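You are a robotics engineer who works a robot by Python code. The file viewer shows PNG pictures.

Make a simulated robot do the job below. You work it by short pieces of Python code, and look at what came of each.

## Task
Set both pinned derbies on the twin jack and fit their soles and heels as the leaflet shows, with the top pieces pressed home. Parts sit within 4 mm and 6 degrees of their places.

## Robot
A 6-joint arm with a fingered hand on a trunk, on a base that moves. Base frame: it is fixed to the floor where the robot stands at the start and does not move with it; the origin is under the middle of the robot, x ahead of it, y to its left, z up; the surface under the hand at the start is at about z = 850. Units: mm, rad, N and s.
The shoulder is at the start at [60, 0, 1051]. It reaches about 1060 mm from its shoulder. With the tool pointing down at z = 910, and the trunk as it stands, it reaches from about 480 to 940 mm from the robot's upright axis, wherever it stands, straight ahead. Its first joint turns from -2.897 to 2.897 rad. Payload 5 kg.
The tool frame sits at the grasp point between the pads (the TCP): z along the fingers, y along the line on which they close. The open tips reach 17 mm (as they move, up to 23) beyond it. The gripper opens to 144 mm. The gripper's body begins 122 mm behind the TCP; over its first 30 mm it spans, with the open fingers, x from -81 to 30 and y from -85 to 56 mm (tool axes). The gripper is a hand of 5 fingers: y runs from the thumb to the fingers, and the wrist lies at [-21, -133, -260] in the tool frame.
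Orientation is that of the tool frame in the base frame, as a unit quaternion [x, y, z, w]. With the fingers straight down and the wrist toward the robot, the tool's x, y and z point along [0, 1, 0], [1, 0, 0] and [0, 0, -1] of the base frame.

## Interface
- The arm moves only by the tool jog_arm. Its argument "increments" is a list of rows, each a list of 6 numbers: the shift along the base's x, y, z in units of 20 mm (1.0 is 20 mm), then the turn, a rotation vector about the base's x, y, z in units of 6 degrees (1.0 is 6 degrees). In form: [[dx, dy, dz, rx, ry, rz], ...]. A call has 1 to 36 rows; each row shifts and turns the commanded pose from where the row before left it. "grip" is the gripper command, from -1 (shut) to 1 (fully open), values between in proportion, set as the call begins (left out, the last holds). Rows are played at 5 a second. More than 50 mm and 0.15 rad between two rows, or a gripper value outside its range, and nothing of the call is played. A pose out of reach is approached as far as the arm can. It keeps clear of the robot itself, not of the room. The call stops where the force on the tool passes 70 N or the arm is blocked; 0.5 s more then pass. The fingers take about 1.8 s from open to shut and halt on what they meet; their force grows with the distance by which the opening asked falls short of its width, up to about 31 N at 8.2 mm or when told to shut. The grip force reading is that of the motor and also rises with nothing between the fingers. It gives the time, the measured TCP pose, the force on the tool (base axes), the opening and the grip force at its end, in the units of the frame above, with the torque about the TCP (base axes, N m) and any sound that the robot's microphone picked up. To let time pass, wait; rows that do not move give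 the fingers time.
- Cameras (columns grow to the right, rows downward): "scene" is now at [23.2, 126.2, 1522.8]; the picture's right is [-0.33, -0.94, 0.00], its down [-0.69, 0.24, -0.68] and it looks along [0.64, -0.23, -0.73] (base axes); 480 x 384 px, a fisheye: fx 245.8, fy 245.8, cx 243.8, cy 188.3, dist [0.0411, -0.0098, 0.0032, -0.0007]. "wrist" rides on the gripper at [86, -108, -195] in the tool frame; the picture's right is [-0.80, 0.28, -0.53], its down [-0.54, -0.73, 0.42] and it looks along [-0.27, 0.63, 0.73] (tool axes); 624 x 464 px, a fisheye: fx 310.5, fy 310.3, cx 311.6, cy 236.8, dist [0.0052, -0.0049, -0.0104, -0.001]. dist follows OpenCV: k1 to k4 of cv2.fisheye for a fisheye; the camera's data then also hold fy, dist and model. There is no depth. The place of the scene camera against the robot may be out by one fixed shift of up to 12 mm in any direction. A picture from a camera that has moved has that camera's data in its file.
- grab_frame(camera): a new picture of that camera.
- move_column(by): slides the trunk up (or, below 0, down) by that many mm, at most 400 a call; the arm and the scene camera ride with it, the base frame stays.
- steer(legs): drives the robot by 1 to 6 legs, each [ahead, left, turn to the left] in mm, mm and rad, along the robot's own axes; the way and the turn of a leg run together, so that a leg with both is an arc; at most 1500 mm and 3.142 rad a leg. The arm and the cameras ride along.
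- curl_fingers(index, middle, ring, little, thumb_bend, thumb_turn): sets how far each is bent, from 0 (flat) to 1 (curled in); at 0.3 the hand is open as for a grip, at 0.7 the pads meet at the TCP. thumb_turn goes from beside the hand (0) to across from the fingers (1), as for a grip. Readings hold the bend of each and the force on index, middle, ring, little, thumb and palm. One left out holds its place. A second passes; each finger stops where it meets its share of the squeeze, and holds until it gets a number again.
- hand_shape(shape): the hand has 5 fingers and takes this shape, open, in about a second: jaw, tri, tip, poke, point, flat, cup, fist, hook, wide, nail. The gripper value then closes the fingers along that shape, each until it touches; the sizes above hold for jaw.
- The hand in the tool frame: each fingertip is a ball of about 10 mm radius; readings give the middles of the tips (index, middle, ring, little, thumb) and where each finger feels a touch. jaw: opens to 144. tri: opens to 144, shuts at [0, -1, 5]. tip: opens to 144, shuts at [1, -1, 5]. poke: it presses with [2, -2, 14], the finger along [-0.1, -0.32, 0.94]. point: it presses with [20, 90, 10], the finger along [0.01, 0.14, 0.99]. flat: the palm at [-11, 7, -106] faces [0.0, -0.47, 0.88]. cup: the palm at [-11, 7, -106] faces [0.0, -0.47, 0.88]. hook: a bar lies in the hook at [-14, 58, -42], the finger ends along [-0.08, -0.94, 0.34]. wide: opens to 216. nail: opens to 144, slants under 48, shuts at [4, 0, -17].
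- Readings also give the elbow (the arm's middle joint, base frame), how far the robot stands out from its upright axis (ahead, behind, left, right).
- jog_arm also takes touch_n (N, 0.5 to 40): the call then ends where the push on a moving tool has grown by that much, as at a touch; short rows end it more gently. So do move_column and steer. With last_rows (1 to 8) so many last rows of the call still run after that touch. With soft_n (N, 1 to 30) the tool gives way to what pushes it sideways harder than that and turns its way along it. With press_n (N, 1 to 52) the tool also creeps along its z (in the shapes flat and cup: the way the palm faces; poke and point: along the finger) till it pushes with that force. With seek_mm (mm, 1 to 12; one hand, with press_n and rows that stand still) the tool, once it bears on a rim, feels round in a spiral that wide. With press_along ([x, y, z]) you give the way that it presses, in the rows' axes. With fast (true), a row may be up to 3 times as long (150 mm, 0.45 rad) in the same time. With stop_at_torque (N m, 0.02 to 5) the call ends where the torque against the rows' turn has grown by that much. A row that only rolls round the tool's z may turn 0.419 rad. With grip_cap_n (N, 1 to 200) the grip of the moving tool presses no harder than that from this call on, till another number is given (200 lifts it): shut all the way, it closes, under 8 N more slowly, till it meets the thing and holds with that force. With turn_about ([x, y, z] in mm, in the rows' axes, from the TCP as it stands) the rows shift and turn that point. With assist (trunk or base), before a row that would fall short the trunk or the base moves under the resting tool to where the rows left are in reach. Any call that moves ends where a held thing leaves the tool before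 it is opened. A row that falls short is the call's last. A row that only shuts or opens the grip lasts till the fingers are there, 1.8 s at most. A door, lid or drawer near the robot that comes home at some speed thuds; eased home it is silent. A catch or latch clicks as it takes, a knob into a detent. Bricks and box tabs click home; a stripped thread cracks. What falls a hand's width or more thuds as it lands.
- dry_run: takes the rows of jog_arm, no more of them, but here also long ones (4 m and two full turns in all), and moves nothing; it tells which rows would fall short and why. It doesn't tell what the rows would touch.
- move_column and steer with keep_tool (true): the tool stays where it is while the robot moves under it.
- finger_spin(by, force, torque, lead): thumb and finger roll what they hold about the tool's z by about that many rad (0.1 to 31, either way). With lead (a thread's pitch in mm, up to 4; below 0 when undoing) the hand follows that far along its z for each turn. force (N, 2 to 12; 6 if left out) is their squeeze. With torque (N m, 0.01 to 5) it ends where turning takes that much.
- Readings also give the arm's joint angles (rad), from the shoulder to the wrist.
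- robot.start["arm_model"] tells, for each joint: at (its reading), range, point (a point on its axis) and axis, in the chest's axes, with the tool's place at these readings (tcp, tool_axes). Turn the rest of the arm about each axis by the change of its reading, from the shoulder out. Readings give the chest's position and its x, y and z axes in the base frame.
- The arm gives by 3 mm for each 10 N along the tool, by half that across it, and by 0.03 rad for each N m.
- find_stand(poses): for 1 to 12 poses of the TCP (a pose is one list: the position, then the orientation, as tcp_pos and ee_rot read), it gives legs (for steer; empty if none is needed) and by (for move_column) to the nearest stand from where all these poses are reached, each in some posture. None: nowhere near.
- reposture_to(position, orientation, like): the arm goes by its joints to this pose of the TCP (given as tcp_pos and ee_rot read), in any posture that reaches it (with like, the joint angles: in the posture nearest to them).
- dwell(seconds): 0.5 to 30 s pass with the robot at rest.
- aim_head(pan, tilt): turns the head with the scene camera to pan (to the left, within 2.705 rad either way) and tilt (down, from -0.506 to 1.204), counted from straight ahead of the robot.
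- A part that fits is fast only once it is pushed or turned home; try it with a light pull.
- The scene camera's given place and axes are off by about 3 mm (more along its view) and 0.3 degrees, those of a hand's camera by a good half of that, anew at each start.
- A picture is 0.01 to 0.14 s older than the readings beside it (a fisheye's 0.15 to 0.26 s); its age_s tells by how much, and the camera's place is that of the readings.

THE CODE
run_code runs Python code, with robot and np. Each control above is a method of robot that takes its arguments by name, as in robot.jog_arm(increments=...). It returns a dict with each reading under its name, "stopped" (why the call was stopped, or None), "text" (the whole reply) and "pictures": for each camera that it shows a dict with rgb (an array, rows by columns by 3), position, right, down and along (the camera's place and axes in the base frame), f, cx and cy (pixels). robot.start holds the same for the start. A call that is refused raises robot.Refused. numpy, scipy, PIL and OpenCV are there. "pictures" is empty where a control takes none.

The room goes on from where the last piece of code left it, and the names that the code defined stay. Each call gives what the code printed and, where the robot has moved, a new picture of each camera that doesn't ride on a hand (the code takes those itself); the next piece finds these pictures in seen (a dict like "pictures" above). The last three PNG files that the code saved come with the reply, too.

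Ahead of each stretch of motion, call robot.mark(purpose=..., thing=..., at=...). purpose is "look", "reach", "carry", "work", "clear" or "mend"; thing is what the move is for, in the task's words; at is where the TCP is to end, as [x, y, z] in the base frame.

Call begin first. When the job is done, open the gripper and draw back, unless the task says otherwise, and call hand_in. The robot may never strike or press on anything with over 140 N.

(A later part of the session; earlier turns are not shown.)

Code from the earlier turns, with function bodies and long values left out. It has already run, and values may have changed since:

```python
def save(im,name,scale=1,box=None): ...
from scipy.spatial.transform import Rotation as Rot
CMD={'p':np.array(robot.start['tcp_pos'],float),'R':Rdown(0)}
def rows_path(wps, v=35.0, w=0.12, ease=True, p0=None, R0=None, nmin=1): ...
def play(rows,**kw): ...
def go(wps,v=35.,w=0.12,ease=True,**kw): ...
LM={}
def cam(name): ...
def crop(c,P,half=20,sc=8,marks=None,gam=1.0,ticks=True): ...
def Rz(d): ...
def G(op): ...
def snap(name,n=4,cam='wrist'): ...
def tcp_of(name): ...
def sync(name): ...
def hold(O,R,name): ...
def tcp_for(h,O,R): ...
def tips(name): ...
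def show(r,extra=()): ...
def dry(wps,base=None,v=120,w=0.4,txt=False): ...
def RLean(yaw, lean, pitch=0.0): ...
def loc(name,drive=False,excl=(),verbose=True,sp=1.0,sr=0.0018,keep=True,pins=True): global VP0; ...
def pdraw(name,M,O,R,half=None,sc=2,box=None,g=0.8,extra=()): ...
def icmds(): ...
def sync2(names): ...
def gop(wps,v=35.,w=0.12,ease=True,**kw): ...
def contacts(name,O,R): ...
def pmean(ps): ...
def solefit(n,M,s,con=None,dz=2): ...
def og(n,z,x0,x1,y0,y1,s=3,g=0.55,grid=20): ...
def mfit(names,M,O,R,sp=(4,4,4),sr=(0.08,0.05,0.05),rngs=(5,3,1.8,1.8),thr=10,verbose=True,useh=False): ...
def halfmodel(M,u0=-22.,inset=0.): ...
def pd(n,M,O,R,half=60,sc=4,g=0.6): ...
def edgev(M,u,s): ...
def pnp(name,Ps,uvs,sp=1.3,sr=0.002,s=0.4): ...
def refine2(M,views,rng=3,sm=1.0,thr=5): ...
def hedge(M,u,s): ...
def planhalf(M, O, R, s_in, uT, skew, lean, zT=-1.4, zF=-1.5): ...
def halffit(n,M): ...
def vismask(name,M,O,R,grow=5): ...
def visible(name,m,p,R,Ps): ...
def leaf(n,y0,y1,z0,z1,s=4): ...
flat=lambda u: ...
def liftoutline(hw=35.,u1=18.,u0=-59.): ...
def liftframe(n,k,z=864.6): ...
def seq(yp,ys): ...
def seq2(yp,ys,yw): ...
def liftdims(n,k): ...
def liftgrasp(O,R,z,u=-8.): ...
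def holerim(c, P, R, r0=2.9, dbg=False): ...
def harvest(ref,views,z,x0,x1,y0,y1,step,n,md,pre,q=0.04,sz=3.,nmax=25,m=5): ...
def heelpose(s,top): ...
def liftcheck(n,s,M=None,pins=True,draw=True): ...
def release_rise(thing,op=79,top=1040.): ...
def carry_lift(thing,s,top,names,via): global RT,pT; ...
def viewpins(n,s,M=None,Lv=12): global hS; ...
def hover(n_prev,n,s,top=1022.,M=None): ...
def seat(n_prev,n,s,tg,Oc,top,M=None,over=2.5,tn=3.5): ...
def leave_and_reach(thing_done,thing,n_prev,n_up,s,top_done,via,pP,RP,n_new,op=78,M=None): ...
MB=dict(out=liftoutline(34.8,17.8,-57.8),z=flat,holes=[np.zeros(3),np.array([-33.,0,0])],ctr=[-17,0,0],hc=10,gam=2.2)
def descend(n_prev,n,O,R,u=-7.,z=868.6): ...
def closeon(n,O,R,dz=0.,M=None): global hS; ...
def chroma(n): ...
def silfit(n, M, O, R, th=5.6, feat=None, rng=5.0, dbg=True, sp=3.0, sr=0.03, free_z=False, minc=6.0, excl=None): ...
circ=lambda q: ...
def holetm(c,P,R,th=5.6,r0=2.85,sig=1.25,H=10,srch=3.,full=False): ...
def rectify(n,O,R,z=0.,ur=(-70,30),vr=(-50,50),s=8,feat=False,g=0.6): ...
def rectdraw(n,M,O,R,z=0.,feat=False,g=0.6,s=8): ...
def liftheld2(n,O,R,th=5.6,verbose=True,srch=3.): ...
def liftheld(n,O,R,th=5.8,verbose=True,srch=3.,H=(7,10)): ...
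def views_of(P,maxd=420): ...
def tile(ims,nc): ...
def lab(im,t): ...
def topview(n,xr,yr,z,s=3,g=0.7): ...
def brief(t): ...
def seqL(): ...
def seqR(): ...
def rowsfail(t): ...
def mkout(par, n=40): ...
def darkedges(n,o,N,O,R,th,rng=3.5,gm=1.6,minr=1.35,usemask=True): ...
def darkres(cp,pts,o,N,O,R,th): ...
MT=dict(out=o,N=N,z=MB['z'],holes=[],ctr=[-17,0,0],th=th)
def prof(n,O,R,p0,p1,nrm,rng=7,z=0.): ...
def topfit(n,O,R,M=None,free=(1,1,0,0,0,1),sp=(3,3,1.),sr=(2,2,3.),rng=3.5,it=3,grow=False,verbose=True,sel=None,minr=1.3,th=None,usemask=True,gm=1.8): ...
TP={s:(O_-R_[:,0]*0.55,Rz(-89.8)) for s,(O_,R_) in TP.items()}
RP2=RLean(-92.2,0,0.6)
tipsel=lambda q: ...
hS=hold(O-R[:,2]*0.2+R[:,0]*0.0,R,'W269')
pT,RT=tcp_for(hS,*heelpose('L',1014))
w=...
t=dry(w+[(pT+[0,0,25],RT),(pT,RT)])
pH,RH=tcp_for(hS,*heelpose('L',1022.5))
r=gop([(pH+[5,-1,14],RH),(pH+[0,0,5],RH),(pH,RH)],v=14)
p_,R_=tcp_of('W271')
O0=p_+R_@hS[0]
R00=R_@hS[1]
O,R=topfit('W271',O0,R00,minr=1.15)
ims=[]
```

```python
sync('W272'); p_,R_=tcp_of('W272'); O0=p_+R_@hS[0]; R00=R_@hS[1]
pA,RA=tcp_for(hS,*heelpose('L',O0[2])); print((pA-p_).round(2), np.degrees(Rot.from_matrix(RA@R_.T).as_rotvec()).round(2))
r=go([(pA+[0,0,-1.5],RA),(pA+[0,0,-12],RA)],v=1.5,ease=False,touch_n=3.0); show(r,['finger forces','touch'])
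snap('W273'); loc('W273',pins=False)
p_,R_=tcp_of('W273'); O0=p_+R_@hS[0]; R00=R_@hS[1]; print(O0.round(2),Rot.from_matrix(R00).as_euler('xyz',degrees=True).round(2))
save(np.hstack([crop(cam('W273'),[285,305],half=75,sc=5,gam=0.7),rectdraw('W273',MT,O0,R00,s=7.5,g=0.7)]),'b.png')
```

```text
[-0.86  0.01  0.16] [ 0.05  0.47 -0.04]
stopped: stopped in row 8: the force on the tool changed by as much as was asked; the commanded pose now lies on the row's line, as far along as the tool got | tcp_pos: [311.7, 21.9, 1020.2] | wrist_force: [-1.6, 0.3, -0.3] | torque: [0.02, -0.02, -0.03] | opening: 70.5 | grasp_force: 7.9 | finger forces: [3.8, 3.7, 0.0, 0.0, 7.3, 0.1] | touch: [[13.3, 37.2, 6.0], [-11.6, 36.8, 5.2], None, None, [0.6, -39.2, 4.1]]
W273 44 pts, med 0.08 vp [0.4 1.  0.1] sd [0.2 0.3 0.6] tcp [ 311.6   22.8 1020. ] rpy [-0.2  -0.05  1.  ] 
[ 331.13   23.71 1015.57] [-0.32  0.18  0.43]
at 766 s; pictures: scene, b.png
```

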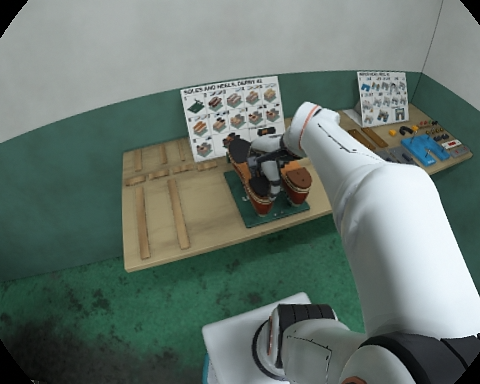

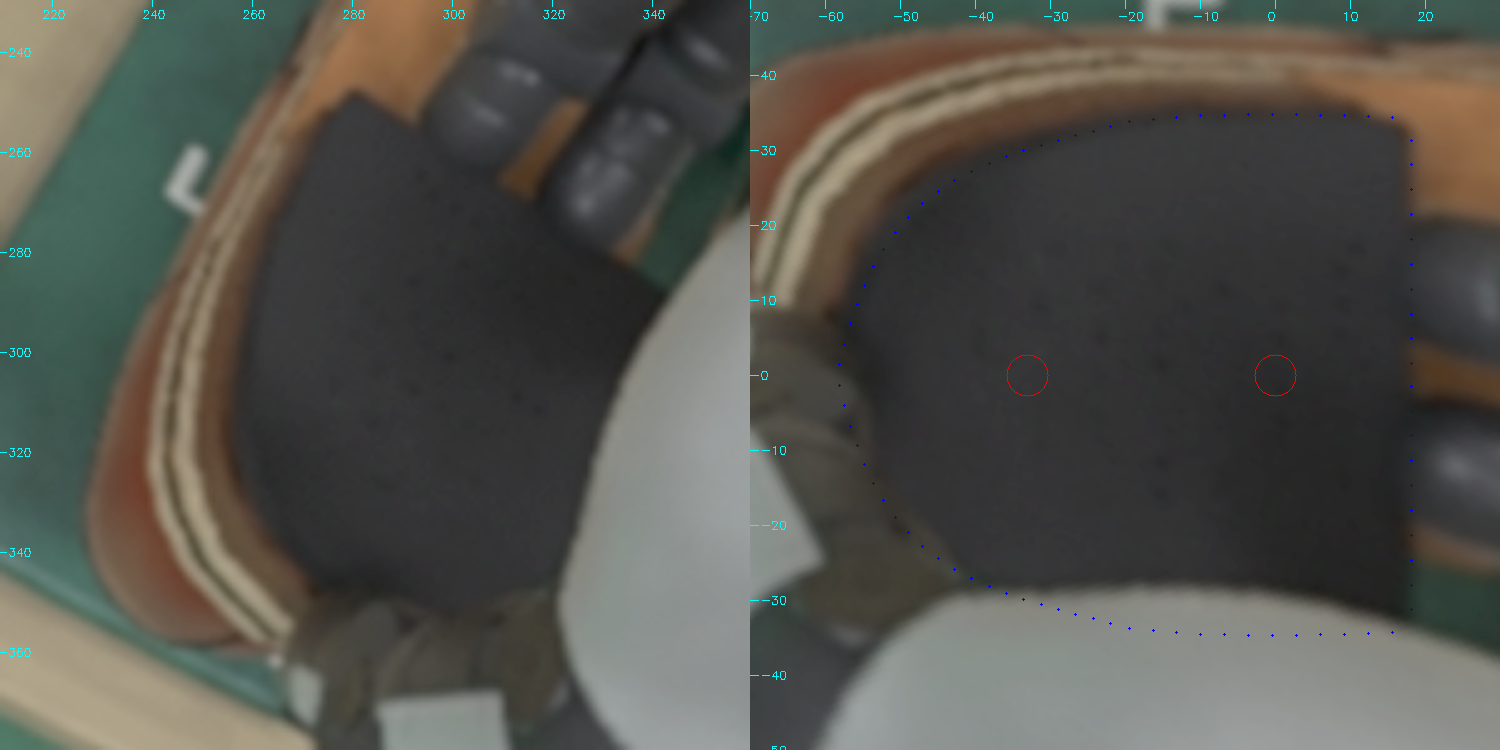

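```python
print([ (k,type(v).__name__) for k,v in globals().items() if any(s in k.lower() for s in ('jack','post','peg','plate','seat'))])
print([v for v in views_of([320,23,900],450) if int(v[0][1:])<40]); print([v for v in views_of([320,-97,900],450) if int(v[0][1:])<40])
print({k:np.round(v['P'],1).tolist() if 'P' in v else list(v.keys()) for k,v in LM.items() if not k.startswith('lf')})
```

```text
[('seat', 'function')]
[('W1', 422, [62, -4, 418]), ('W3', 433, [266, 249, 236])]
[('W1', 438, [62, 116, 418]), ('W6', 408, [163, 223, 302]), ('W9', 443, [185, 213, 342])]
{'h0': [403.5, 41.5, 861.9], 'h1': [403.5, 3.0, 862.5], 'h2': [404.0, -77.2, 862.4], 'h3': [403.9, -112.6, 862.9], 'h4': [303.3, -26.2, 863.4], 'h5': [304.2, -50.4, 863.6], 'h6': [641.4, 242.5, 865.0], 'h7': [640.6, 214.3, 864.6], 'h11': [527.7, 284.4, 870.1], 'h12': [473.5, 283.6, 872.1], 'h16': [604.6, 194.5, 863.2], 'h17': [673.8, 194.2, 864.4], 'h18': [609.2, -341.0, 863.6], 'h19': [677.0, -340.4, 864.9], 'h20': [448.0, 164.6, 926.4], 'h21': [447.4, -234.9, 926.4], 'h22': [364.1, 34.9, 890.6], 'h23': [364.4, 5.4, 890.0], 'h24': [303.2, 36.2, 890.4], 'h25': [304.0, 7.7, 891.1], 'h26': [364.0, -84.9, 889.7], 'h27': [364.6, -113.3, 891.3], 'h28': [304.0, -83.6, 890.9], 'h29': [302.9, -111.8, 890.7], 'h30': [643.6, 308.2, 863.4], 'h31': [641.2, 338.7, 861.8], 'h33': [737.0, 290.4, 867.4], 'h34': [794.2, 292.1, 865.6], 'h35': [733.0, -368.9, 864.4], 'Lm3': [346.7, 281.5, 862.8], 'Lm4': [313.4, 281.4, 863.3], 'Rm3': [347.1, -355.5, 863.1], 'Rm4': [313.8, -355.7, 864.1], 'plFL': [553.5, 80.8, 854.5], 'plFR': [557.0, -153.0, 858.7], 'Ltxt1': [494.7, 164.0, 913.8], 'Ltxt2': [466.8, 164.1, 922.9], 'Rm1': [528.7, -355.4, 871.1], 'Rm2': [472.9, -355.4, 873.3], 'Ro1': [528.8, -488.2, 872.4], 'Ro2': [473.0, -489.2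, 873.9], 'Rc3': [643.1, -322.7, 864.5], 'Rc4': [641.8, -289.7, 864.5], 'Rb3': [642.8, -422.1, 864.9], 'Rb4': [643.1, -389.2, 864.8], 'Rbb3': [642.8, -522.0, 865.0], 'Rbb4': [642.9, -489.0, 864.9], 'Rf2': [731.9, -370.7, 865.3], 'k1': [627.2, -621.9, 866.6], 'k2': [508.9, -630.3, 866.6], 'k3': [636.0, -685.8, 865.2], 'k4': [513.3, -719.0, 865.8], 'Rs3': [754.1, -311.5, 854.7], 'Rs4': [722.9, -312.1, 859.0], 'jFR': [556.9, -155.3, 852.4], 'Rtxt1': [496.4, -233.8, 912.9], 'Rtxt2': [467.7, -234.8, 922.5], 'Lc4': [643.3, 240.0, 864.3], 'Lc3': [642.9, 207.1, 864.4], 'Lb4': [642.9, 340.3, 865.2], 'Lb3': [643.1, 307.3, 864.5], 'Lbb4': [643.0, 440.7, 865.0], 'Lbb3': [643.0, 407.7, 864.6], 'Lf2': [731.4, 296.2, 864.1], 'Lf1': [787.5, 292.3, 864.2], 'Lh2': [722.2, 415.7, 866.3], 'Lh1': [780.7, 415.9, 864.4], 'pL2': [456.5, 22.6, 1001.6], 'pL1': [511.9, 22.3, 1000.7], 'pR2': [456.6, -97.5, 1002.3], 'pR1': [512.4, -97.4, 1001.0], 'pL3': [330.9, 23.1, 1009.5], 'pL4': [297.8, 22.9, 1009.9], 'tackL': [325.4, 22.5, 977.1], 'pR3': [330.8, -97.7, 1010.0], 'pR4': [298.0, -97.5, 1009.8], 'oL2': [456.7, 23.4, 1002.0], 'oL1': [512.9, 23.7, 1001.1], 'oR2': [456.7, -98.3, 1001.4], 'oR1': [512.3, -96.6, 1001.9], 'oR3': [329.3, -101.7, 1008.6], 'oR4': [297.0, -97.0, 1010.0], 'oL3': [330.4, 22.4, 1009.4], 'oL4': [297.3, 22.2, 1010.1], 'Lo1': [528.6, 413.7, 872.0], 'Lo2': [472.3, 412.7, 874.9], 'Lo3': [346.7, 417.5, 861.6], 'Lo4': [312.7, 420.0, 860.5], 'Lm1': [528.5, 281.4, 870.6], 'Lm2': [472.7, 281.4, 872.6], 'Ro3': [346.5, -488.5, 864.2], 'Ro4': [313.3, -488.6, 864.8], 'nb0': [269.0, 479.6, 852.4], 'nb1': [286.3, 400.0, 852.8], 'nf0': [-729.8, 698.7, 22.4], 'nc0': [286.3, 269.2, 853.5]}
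at 766 s; pictures: none, as the robot has not moved
```

```python
sync('W273'); p0=CMD['p'].copy()
robot.mark(purpose='work',thing='left top piece',at=(p0+[0,0,-2]).round(0).tolist())
r=play(np.zeros((2,6)),grip=G(56),grip_cap_n=26); show(r,['finger forces','touch','fingertips'])
rows=np.zeros((8,6)); rows[:6,2]=-1.5/20
r=play(rows,touch_n=26); print(r['text'])
snap('W274'); loc('W274',pins=False)
p_,R_=tcp_of('W274'); O0=p_+R_@hS[0]; R00=R_@hS[1]; print(O0.round(2),Rot.from_matrix(R00).as_euler('xyz',degrees=True).round(2))
save(np.hstack([rectdraw('W273',MT,*heelpose('L',1013.7),s=7,g=0.7),rectdraw('W274',MT,*heelpose('L',1013.7),s=7,g=0.7)]),'b.png')
```

```text
tcp_pos: [311.9, 21.6, 1020.4] | wrist_force: [-0.4, -1.1, 1.5] | torque: [0.01, -0.06, -0.02] | opening: 66.4 | grasp_force: 25.6 | finger forces: [13.0, 11.7, 0.1, 0.1, 23.5, 0.1] | touch: [[13.0, 36.6, 5.9], [-11.3, 36.0, 6.8], None, None, [1.6, -39.5, 3.2]] | fingertips: [[13.2, 44.6, 5.7], [-11.7, 43.2, 5.2], [-35.3, -6.2, -92.7], [-51.9, -8.0, -99.8], [-0.3, -45.5, 4.3]]
clock: 768.5
tcp_pos: [311.9, 22.8, 1018.2]
ee_rot: [0.699, 0.715, 0.001, 0.006]
wrist_force: [0.2, -1.0, 13.2]
mean force: [0.27, -1.13, 13.81]
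torque: [0.05, -0.1, 0.12]
opening: 66.2
grasp_force: 26.1
shape: tri
bend: [0.51, 0.52, 1.0, 1.0, 0.53, 1.0]
finger forces: [14.5, 12.9, 0.0, 0.1, 26.5, 0.0]
fingertips: [[12.3, 42.1, 5.2], [-13.1, 42.9, 4.6], [-34.3, -5.7, -92.0], [-51.9, -8.0, -99.8], [-1.0, -46.4, 3.5]]
touch: [[13.2, 36.2, 5.6], [-11.9, 36.5, 5.6], -, -, [1.4, -38.9, 3.9]]
joint angles: [0.408, -0.417, 0.0, 2.365, 0.25, 0.733, -0.902]
elbow: [-185.6, 155.0, 1390.6]
joints allow a turn about the tool's z of: [0.0, -1.745]
trunk travel left (down, up): [-461.0, 129.0]
robot x, y, heading: [-148.5, 111.1, -0.002]
stands out: [552.0, 319.0, 319.0, 319.0]
chest position: [-148.4, 113.5, 1050.8]
chest axes: [[1.0, -0.0001, 0.0003], [0.0001, 1.0, -0.0002], [-0.0003, 0.0002, 1.0]]
head pan, tilt: [-0.342, 0.82]
heard: snap
W274 46 pts, med 0.08 vp [ 0.1  0.1 -0.8] sd [0.2 0.3 0.5] tcp [ 312.1   22.5 1017. ] rpy [-0.27 -0.56  1.12] 
[ 331.61   23.4  1012.74] [-0.39 -0.32  0.54]
at 769 s; pictures: scene, b.png
```

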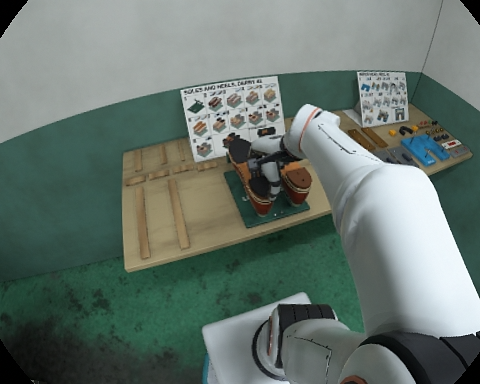

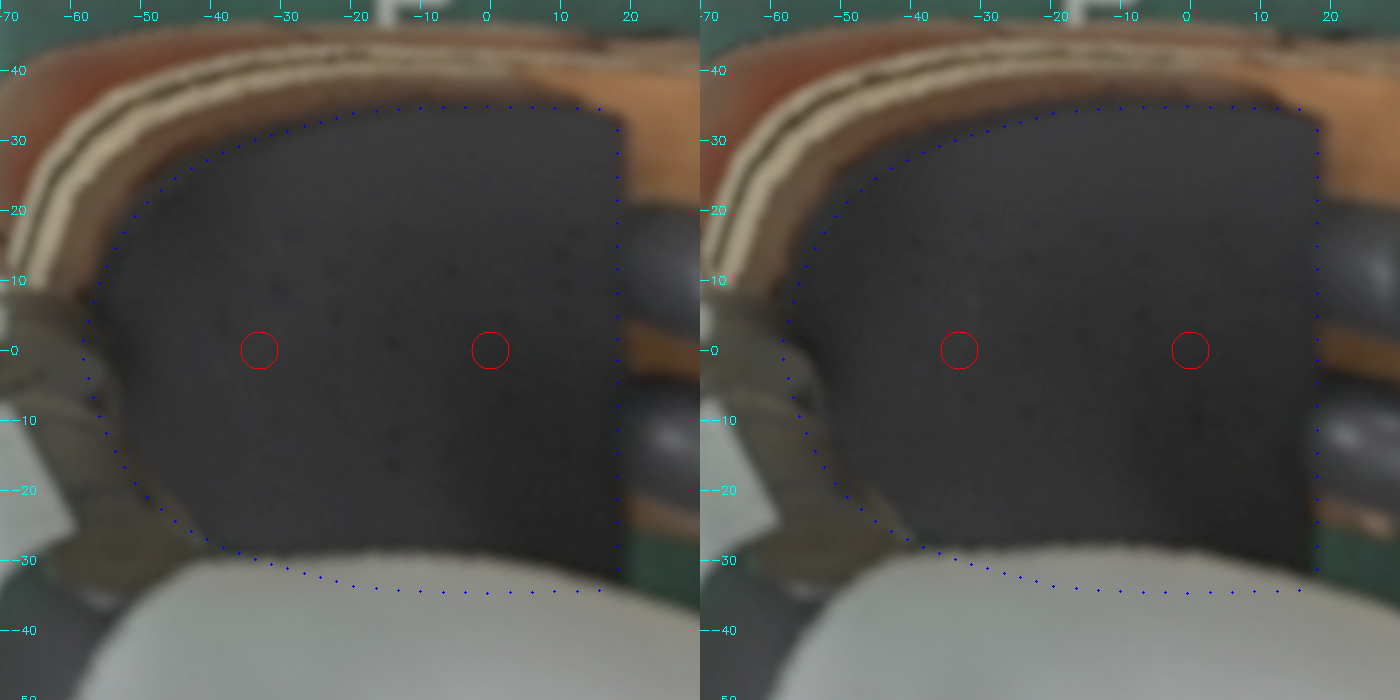

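```python
rows=np.zeros((5,6)); rows[:3,2]=-1.6/20
r=play(rows,touch_n=14); print({k:r.get(k) for k in ('stopped','tcp_pos','wrist_force','mean force','heard','finger forces','touch')})
snap('W275'); loc('W275',pins=False)
save(np.hstack([rectdraw('W274',MT,*heelpose('L',1013.7),s=7,g=0.7),rectdraw('W275',MT,*heelpose('L',1013.7),s=7,g=0.7)]),'b.png')
```

```text
{'stopped': None, 'tcp_pos': [311.9, 22.2, 1015.6], 'wrist_force': [-1.1, -1.5, 17.8], 'mean force': [-1.23, -1.85, 17.98], 'heard': None, 'finger forces': [14.1, 12.4, 0.0, 0.0, 27.0, 0.0], 'touch': [[13.4, 36.3, 4.4], [-12.5, 34.9, 3.3], None, None, [0.8, -39.2, 3.7]]}
W275 44 pts, med 0.08 vp [ 0.2  1.  -0.4] sd [0.2 0.3 0.5] tcp [ 312.9   22.5 1014.6] rpy [-0.36 -0.62  1.09]
at 770 s; pictures: scene, b.png
```

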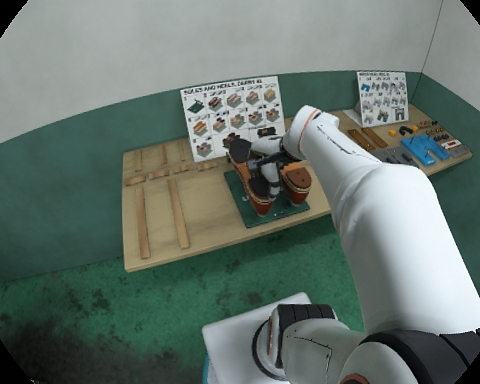

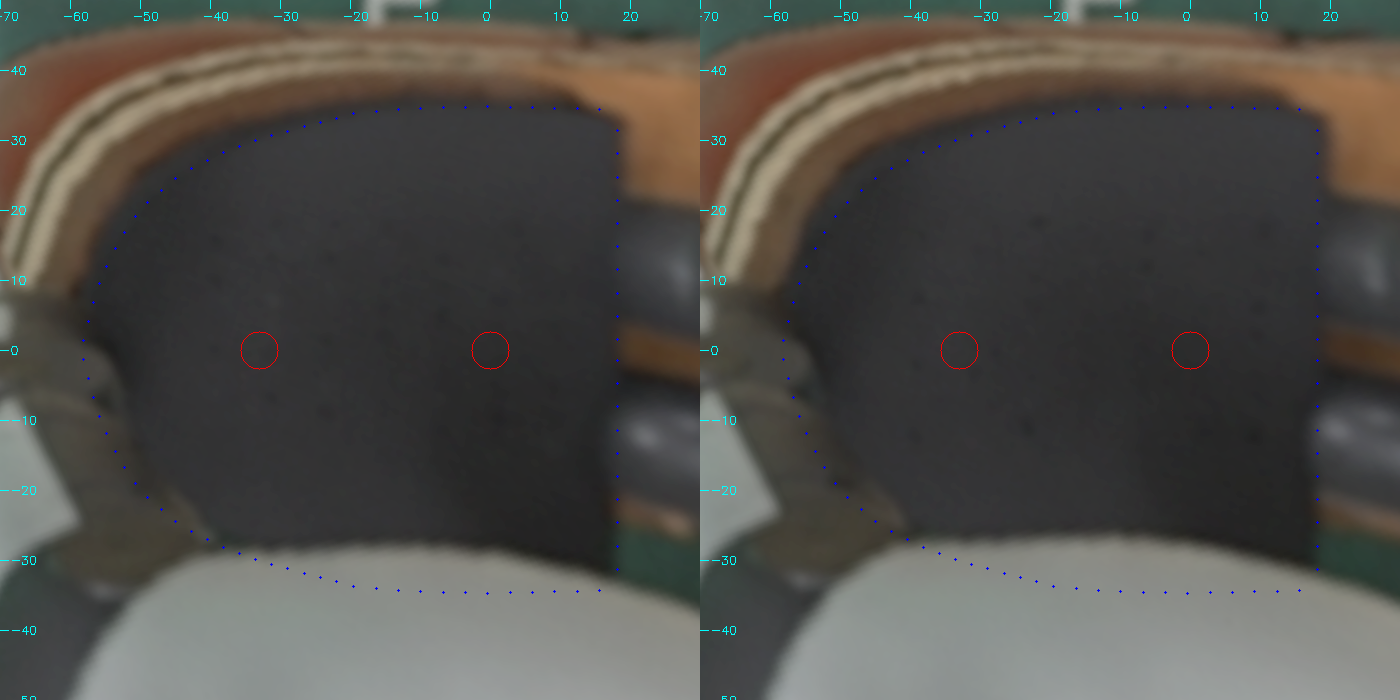

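```python
rows=np.zeros((4,6)); rows[:2,2]=3.2/20
r=play(rows,grip_cap_n=12); print({k:r.get(k) for k in ('stopped','tcp_pos','mean force','heard','finger forces')})
f0=r['mean force'][2]
rows=np.zeros((9,6)); rows[:7,2]=0.9/20
r=play(rows,touch_n=float(max(f0,0)+2.5)); print({k:r.get(k) for k in ('stopped','tcp_pos','wrist_force','mean force','heard','finger forces','touch')})
snap('W276'); loc('W276',pins=False)
save(np.hstack([rectdraw('W275',MT,*heelpose('L',1013.7),s=7,g=0.7),rectdraw('W276',MT,*heelpose('L',1013.7),s=7,g=0.7)]),'b.png')
```

```text
{'stopped': None, 'tcp_pos': [312.3, 24.2, 1016.1], 'mean force': [0.97, -1.61, 7.33], 'heard': None, 'finger forces': [7.3, 6.6, 0.1, 0.0, 13.0, 0.0]}
{'stopped': None, 'tcp_pos': [310.7, 22.9, 1018.0], 'wrist_force': [3.1, -2.3, -4.8], 'mean force': [3.22, -1.97, -3.72], 'heard': None, 'finger forces': [7.2, 6.5, 0.0, 0.1, 10.2, 0.1], 'touch': [[12.9, 37.2, 5.7], [-12.1, 36.5, 4.6], None, None, [-0.1, -37.8, 4.3]]}
W276 45 pts, med 0.07 vp [ 1.2  0.5 -0.3] sd [0.2 0.3 0.5] tcp [ 312.2   23.1 1017. ] rpy [-0.25 -0.27  0.97]
at 773 s; pictures: scene, b.png
```

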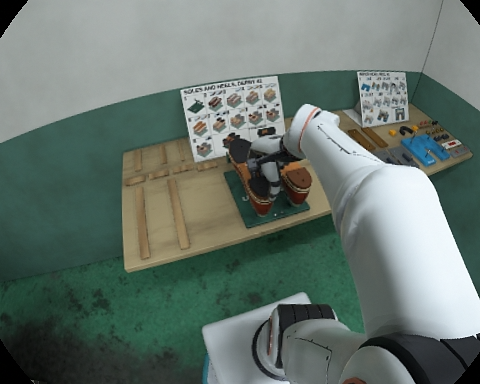

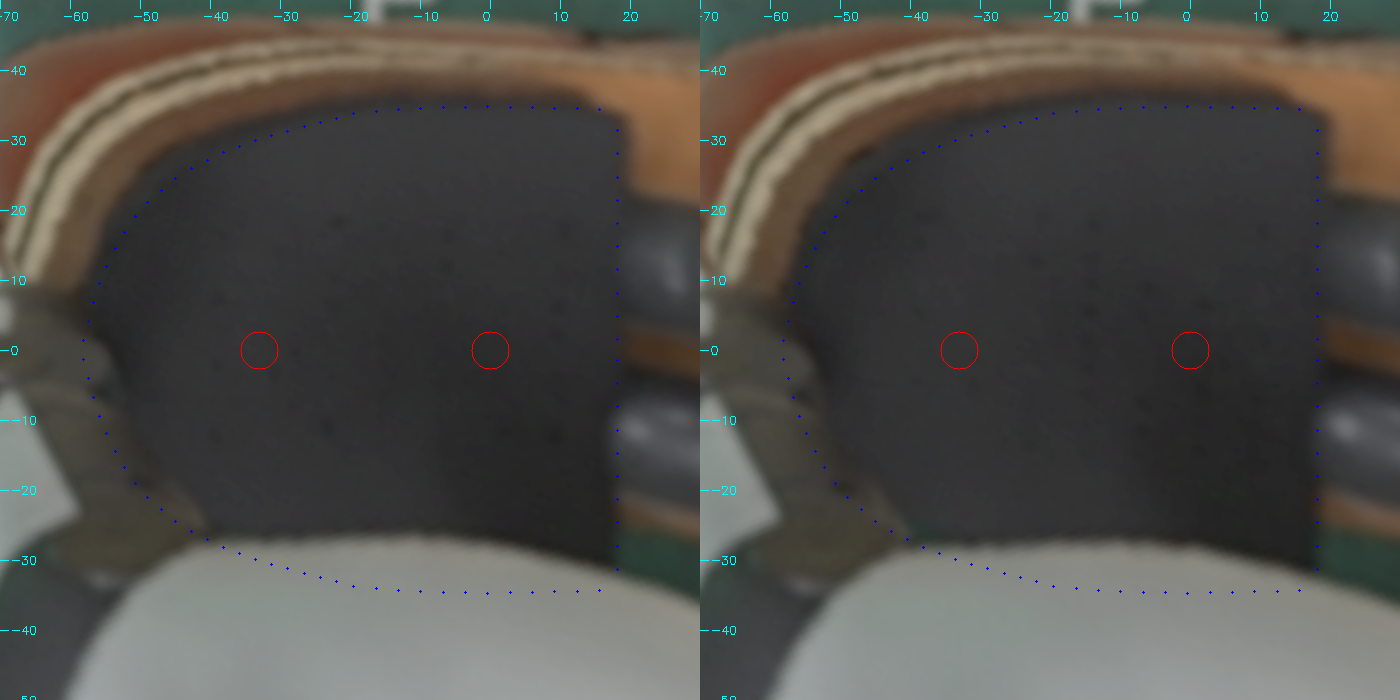

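```python
sync('W276'); p_,R_=tcp_of('W276')
robot.mark(purpose='clear',thing='left top piece',at=[312,23,1055])
rows=np.zeros((3,6)); rows[0,2]=-1.0/20
r=play(rows,grip=G(81),grip_cap_n=200); show(r,['finger forces'])
pU=np.array([314,23,1056.]); RU=CMD['R'].copy()
pGR=np.array([623.9,-203.0,870.6]); RPR=RLean(-89.8,0,0.6)
w=[(np.array((465,-140,1072.)),RLean(-35,0,.6)),(np.array((608,-215,1025.)),RLean(-80,0,.6)),(np.array((623,-208,965.)),RPR),(pGR+[0,-1,52],RPR)]
t=dry([(pU,RU)]+w+[(pGR,RPR)]); print(t); assert t.startswith('every')
r=go([(pU,RU)],v=16,ease=False); show(r)
snap('W277'); loc('W277',pins=False)
save(rectdraw('W277',MT,*heelpose('L',1013.7),s=7,g=0.7),'b.png')
robot.mark(purpose='reach',thing='right top piece',at=pGR.round(0).tolist())
r=gop(w,v=34,w=0.13); show(r,['fingertips'])
snap('W278'); loc('W278',pins=False)
O,R=topfit('W278',*TP['R']); print(contacts('W278',O,R).round(1)); print(tips('W278')[[0,1,4]].round(1))
save(pdraw('W278',MT,O,R,g=0.7),'a.png')
save(np.hstack([lab(topview(n,(590,670),(-280,-225),858.6,s=8,g=0.7),n) for n in ('W230','W278')]),'c.png')
```

```text
tcp_pos: [311.4, 23.7, 1017.3] | wrist_force: [-0.5, -0.8, -0.8] | torque: [-0.04, 0.0, 0.01] | opening: 80.8 | grasp_force: 0.1 | finger forces: [0.1, 0.0, 0.0, 0.0, 0.1, 0.0]
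every row is in reach
tcp_pos: [312.1, 23.6, 1056.0] | wrist_force: [0.5, -1.1, 0.2] | torque: [0.0, -0.01, 0.0] | opening: 80.8 | grasp_force: 0.0
W277 41 pts, med 0.06 vp [ 1.1 -0.7 -1.4] sd [0.2 0.3 0.5] tcp [ 312.9   23.2 1054.5] rpy [-0.37 -0.24  0.93] 
tcp_pos: [623.3, -202.2, 922.3] | wrist_force: [0.1, 0.0, 0.9] | torque: [0.05, -0.01, 0.01] | opening: 80.8 | grasp_force: 0.1 | fingertips: [[13.5, 49.6, 5.5], [-11.1, 50.2, 4.4], [-34.8, -10.1, -78.9], [-52.1, -10.6, -88.1], [0.0, -52.1, 3.3]]
W278 19 pts, med 0.17 vp [-0.8  0.1 -1. ] sd [0.1 0.1 0.1] tcp [ 623.2 -203.8  920.9] rpy [ 3.000e-02 -3.900e-01 -8.974e+01] 
W278 n 62 med 0.25 chg [ 0.25 -0.59  0.    0.    0.   -0.29] grow 0.0 O [ 623.34 -225.32  864.64] rpy [  0.     0.   -90.09]
[[ 28.   13.6  51.1]
 [ 28.7 -11.   52.2]
 [-73.6  -0.5  52.6]]
[[ 636.9 -253.3  915.7]
 [ 612.3 -254.   916.8]
 [ 622.9 -151.7  917.2]]
at 781 s; pictures: scene, b.png, a.png, c.png
```

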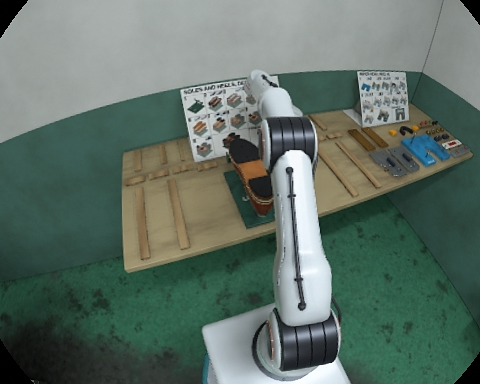

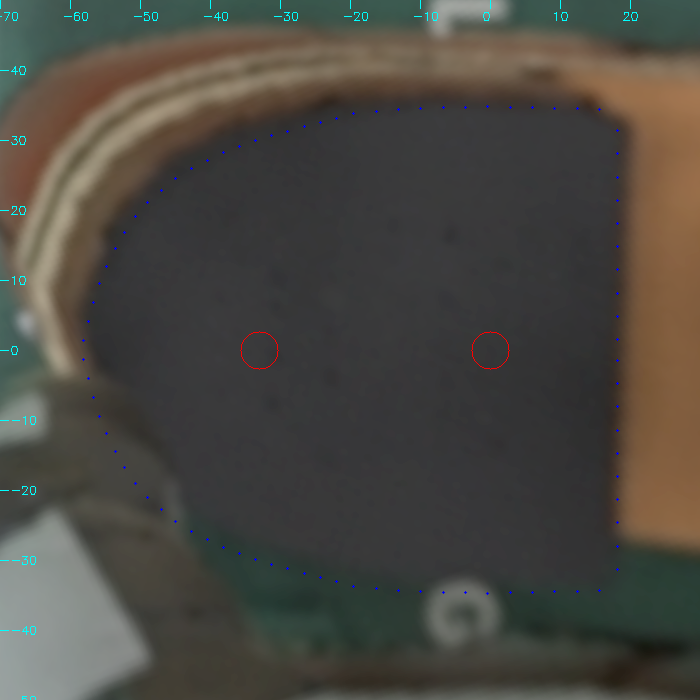

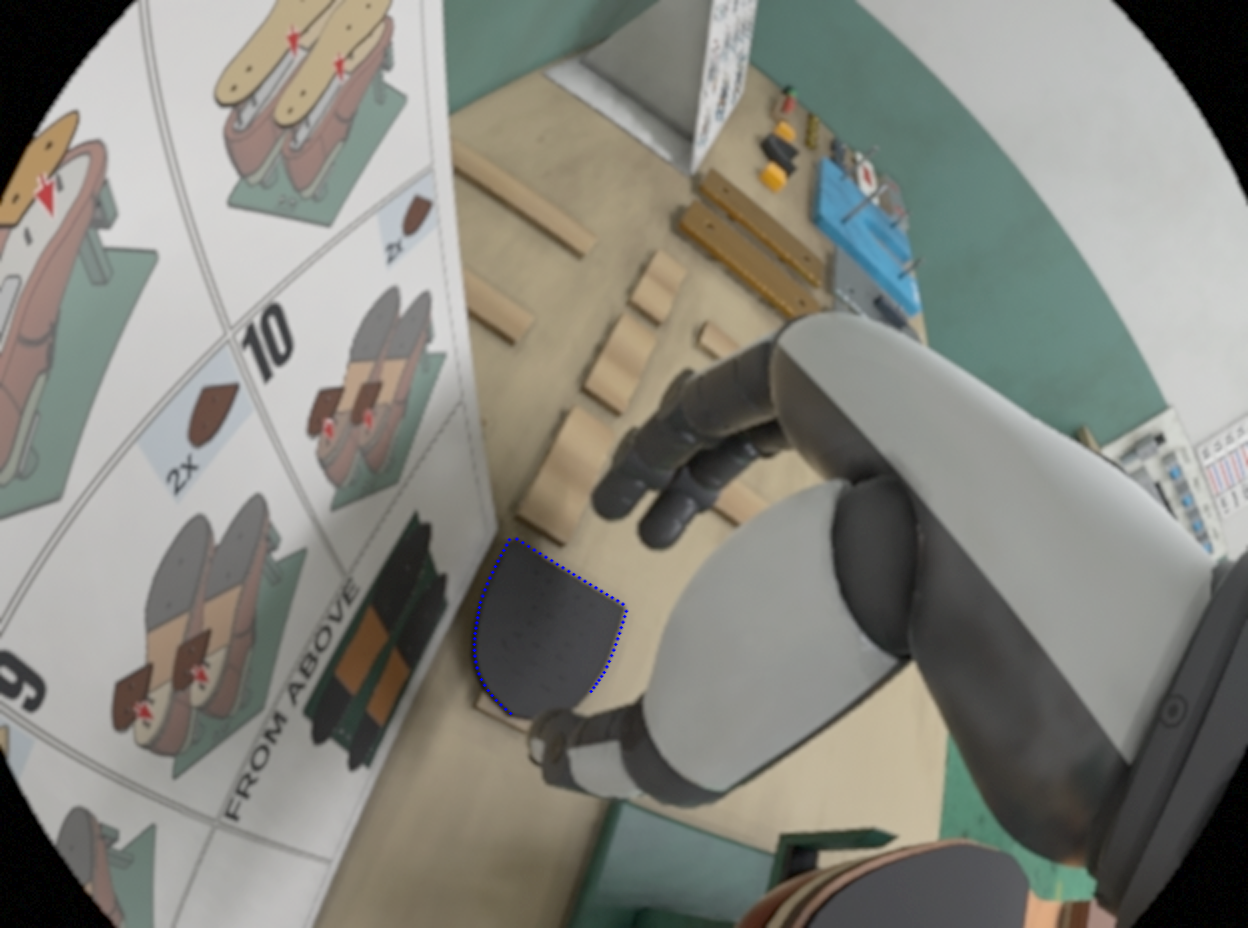

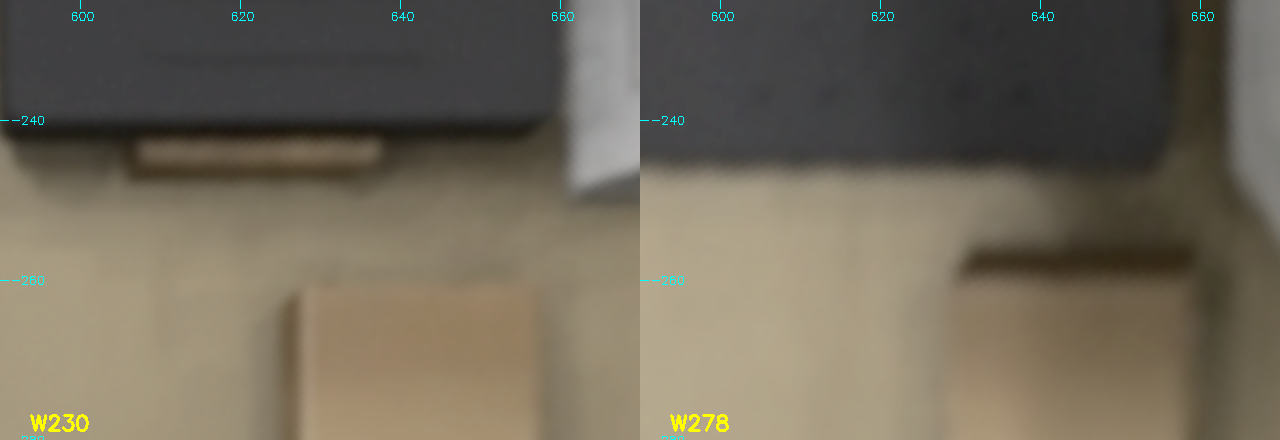

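```python
TP['R']=(np.array([623.7,-225.1,864.6]),Rz(-89.9))
sync('W278'); pGR=np.array([623.7,-203.3,870.0]); RPR=RLean(-89.9,0,0.6)
r=gop([(pGR+[0,0,7.5],RPR)],v=5,ease=False,touch_n=2.5); show(r,['touch','fingertips'])
snap('W279'); loc('W279',pins=False)
O,R=topfit('W279',*TP['R']); print(contacts('W279',O,R).round(1)); print(tips('W279')[[0,1,4]].round(1))
save(pdraw('W279',MT,O,R,g=0.7),'a.png')
```

```text
tcp_pos: [623.7, -202.9, 881.4] | wrist_force: [0.4, 0.4, 0.1] | torque: [-0.01, -0.04, 0.03] | opening: 80.8 | grasp_force: 0.1 | fingertips: [[13.5, 49.6, 5.5], [-11.1, 50.2, 4.4], [-34.8, -10.1, -78.9], [-52.1, -10.6, -88.1], [0.0, -52.1, 3.3]]
W279 13 pts, med 0.2 vp [-0.2 -0.1  2. ] sd [0.1 0.1 0.1] tcp [ 623.9 -203.6  882.9] rpy [ 3.000e-02 -3.700e-01 -8.973e+01] 
W279 n 58 med 0.15 chg [ 0.24 -0.81  0.    0.    0.   -0.57] grow 0.0 O [ 622.73 -225.34  864.6 ] rpy [  0.     0.   -90.47]
[[ 27.7  15.1  13.2]
 [ 28.6  -9.5  14.2]
 [-73.8   0.3  14.7]]
[[ 637.6 -253.2  877.8]
 [ 613.  -253.9  878.8]
 [ 623.6 -151.5  879.3]]
at 783 s; pictures: scene, a.png
```

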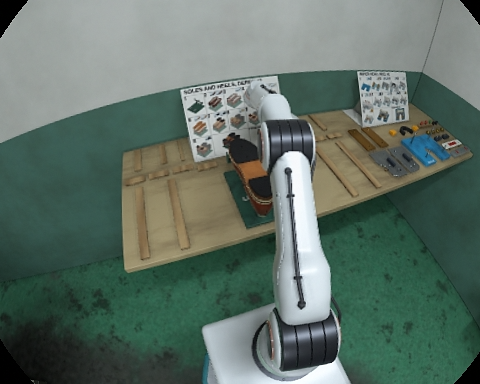

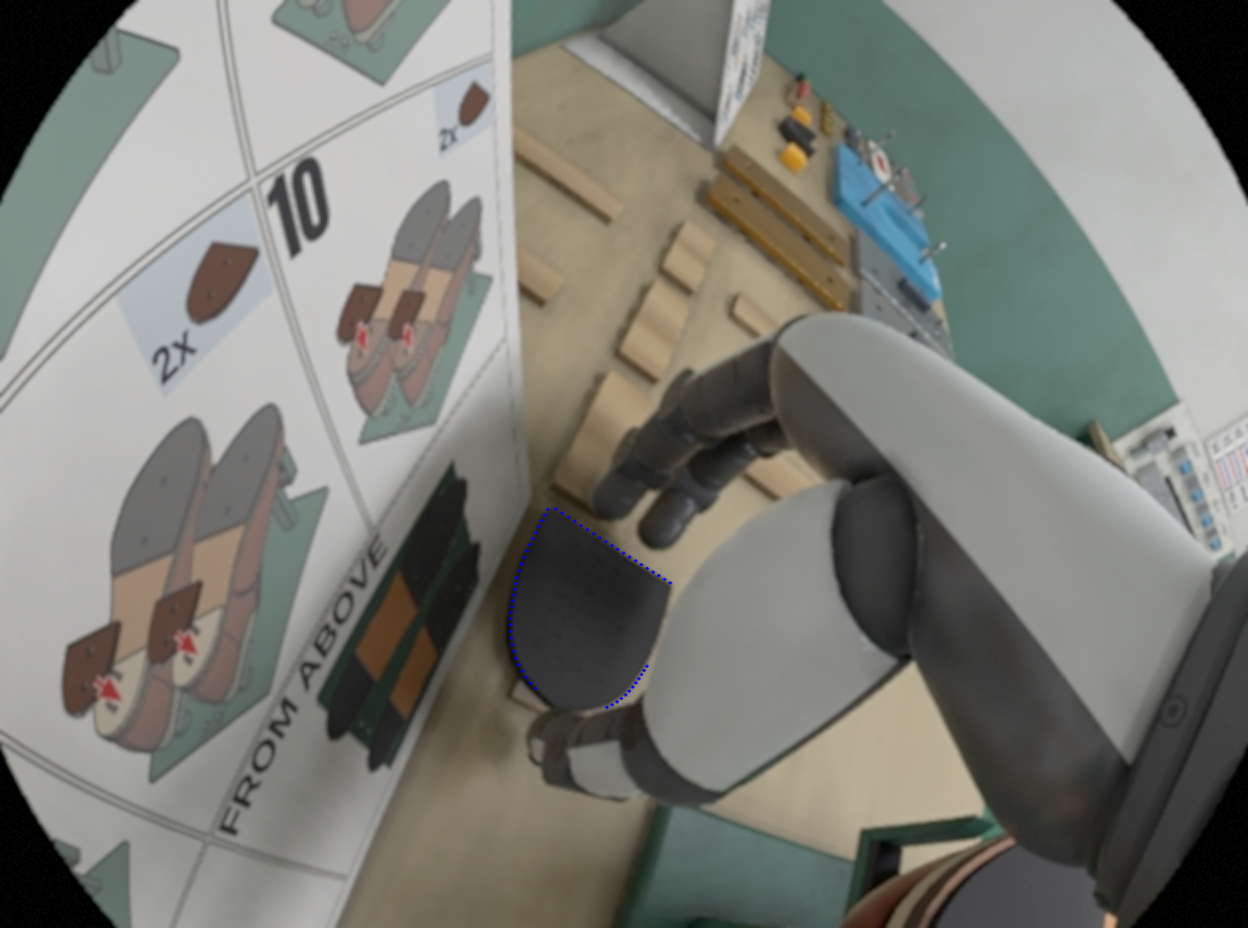

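```python
snap('W280'); loc('W280',pins=False); print(tips('W280')[[0,1,4]].round(1), CMD['p'])
O,R=topfit('W280',*TP['R'],grow=True); print(contacts('W280',O,R).round(1))
save(np.hstack([lab(topview(n,(600,660),(-180,-150),858.6,s=12,g=0.7),n) for n in ('W278','W280')]),'c.png')
```

```text
W280 13 pts, med 0.2 vp [-0.1 -0.   1.9] sd [0.1 0.1 0.1] tcp [ 623.9 -203.6  882.9] rpy [ 5.000e-02 -3.300e-01 -8.971e+01] 
[[ 637.7 -253.1  877.7]
 [ 613.1 -253.9  878.7]
 [ 623.7 -151.5  879.3]] [ 623.7 -203.3  877.5]
W280 n 57 med 0.17 chg [ 0.2  -0.65 -0.   -0.   -0.   -0.5 ] grow -0.18 O [ 622.91 -225.3   864.6 ] rpy [  0.    0.  -90.4]
[[ 27.7  15.   13.1]
 [ 28.6  -9.6  14.1]
 [-73.8   0.2  14.7]]
at 783 s; pictures: c.png
```

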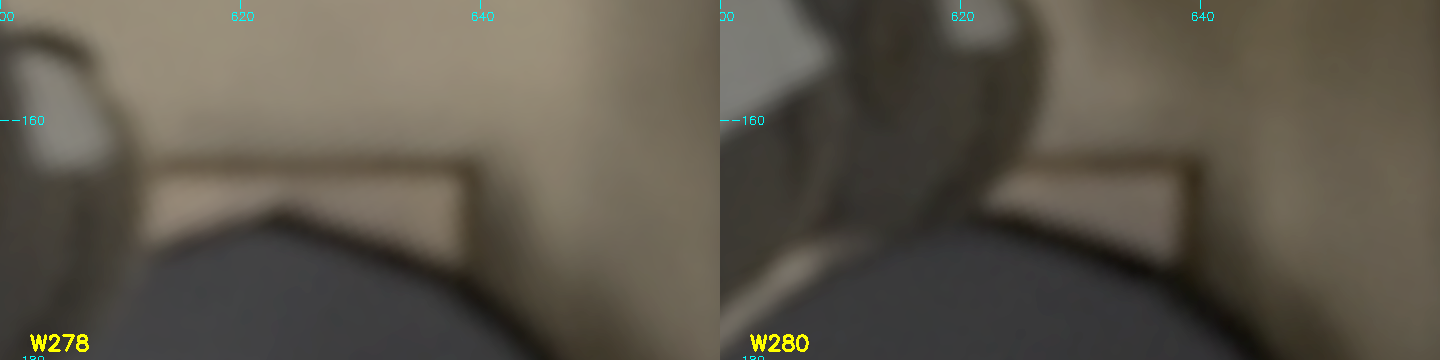

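```python
sync('W280'); p0=CMD['p'].copy()
r=gop([(p0+[-0.2,0.1,-12.0],CMD['R'])],v=2.4,ease=False,touch_n=2.5); show(r,['finger forces','touch'])
snap('W281'); loc('W281',pins=False)
O,R=topfit('W281',*TP['R']); print(contacts('W281',O,R).round(1)); print(tips('W281')[[0,1,4]].round(1))
```

```text
tcp_pos: [623.8, -202.1, 870.8] | wrist_force: [0.7, 0.5, 0.8] | torque: [-0.05, -0.01, 0.02] | opening: 80.3 | grasp_force: 0.1 | finger forces: [1.0, 0.0, 0.0, 0.0, 0.0, 0.0] | touch: [[12.4, 57.3, 12.1], None, None, None, None]
W281 13 pts, med 0.16 vp [0.6 0.  0.2] sd [0.1 0.1 0.1] tcp [ 625.3 -202.6  870.4] rpy [ 4.000e-02 -4.000e-01 -8.974e+01] 
W281 n 35 med 0.24 chg [ 0.56 -0.61  0.    0.    0.   -1.69] grow 0.0 O [ 622.59 -225.66  864.6 ] rpy [  0.     0.   -91.59]
[[ 26.   17.2   0.6]
 [ 27.4  -7.4   1.7]
 [-75.2   0.4   2.1]]
[[ 639.  -252.1  865.2]
 [ 614.4 -252.8  866.3]
 [ 625.1 -150.5  866.7]]
at 785 s; pictures: scene
```

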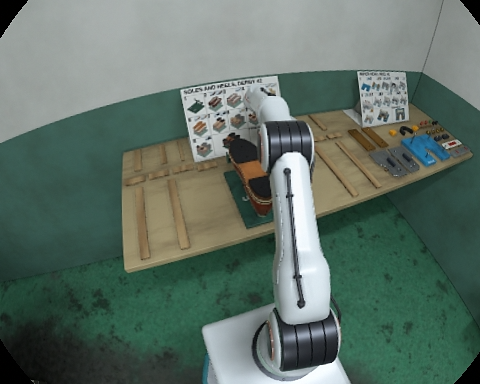

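```python
sync('W281'); p_,R_=tcp_of('W281')
RPR2=RLean(-89.9,0,0.9)
rows=np.vstack([rows_path([(p_+[-1.4,-0.2,-0.7],RPR2)],ease=False),np.zeros((4,6))])
r=play(rows,grip=G(60),grip_cap_n=8); show(r,['finger forces','touch','fingertips'])
snap('W282'); loc('W282',pins=False)
O,R=topfit('W282',*TP['R']); print(contacts('W282',O,R).round(1)); hS=hold(O,R,'W282')
tc=r['touch']; ft=r['fingertips']; print([(np.array(tc[i])-ft[i]).round(1).tolist() for i in (0,1,4) if tc[i]])
save(pd('W282',MT,O,R,half=80,sc=5,g=0.6),'a.png')
```

```text
tcp_pos: [623.6, -203.3, 869.4] | wrist_force: [0.0, -1.3, 1.1] | torque: [-0.04, 0.01, -0.03] | opening: 71.3 | grasp_force: 8.6 | finger forces: [4.0, 4.2, 0.0, 0.1, 7.1, 0.1] | touch: [[12.0, 37.7, 6.8], [-11.3, 37.9, 7.2], None, None, [-1.4, -38.2, 4.4]] | fingertips: [[12.4, 45.7, 4.9], [-12.1, 46.1, 4.7], [-34.9, -9.6, -88.6], [-50.6, -9.2, -96.4], [-0.5, -47.0, 3.4]]
W282 12 pts, med 0.18 vp [-0.2  0.3 -0.5] sd [0.1 0.1 0.1] tcp [ 623.6 -203.7  869. ] rpy [ -0.12  -1.03 -90.18] 
W282 n 29 med 0.07 chg [-0.88 -1.91  0.    0.    0.   -0.6 ] grow 0.0 O [ 621.61 -224.22  864.6 ] rpy [  0.    0.  -90.5]
[[ 25.1  14.4   0.3]
 [ 25.7 -10.1   0.5]
 [-67.5   1.    0.1]]
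[[-0.4, -8.0, 1.9], [0.8, -8.2, 2.5], [-0.9, 8.8, 1.0]]
at 786 s; pictures: scene, a.png
```

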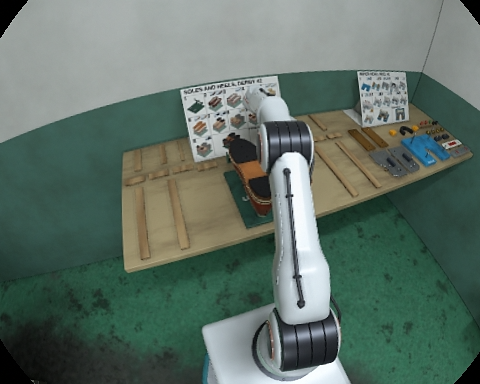

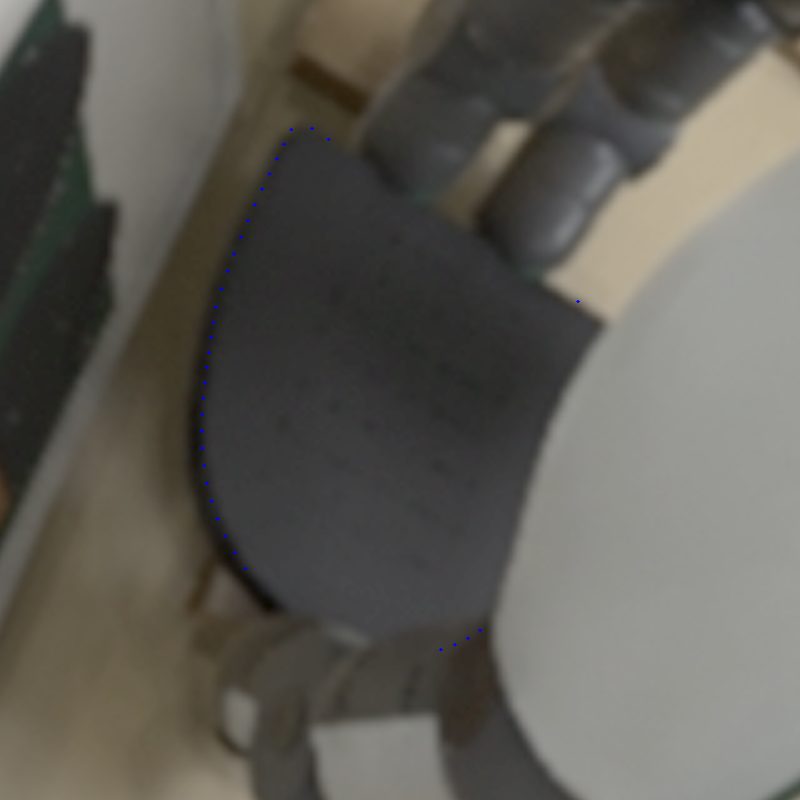

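```python
pT,RT=tcp_for(hS,*heelpose('R',1014))
robot.mark(purpose='carry',thing='right top piece',at=pT.round(0).tolist())
sync('W282'); r=gop([(CMD['p']+[0,0,10],CMD['R'])],v=2.6,ease=False); show(r,['finger forces','touch','fingertips'])
tc=r['touch']; ft=r['fingertips']; print([(np.array(tc[i])-ft[i]).round(1).tolist() for i in (0,1,4) if tc[i]])
snap('W283'); loc('W283',pins=False)
p_,R_=tcp_of('W283'); O0=p_+R_@hS[0]; O,R=topfit('W283',O0,R_@hS[1]); print(contacts('W283',O,R).round(1))
O2,R2=topfit('W283',O0,R_@hS[1],free=(1,1,1,1,1,1),sp=(3,3,1.5),sr=(2,2,3),usemask=False,sel=tipsel); print(contacts('W283',O2,R2).round(1))
save(np.hstack([pd('W282',MT,*(lambda p,R:(p+R@hS[0],R@hS[1]))(*tcp_of('W282')),half=80,sc=4,g=0.6),pd('W283',MT,O0,R_@hS[1],half=80,sc=4,g=0.6)]),'a.png')
```

```text
tcp_pos: [622.1, -202.5, 878.1] | wrist_force: [0.0, 0.8, -0.5] | torque: [-0.03, -0.04, 0.01] | opening: 71.3 | grasp_force: 7.7 | finger forces: [3.6, 3.8, 0.0, 0.0, 7.3, 0.0] | touch: [[11.0, 38.3, 6.3], [-12.1, 37.9, 6.3], None, None, [-1.1, -38.2, 4.3]] | fingertips: [[12.4, 45.7, 4.9], [-12.1, 46.1, 4.7], [-36.0, -6.3, -94.1], [-51.7, -8.1, -99.7], [-0.5, -47.0, 3.4]]
[[-1.4, -7.4, 1.4], [0.0, -8.2, 1.6], [-0.6, 8.8, 0.9]]
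W283 12 pts, med 0.17 vp [-0.5  0.4 -2.1] sd [0.1 0.1 0.1] tcp [ 622.6 -202.9  876.1] rpy [ -0.15  -0.97 -90.15] 
W283 n 28 med 0.15 chg [-1.69 -0.49  0.    0.    0.    1.5 ] grow 0.0 O [ 620.58 -221.8   871.73] rpy [-3.000e-02  7.000e-02 -8.896e+01]
[[ 27.2  13.8   0.3]
 [ 27.1 -10.7   0.5]
 [-65.8   2.8   0.1]]
W283 n 34 med 0.14 chg [-1.24 -0.34  0.24 -0.45 -0.76  1.2 ] grow 0.0 O [ 620.64 -222.25  872.2 ] rpy [ -0.5   -0.69 -89.25]
[[ 26.7  13.9  -0.4]
 [ 26.7 -10.6  -0.4]
 [-66.2   2.4   0.6]]
at 787 s; pictures: scene, a.png
```

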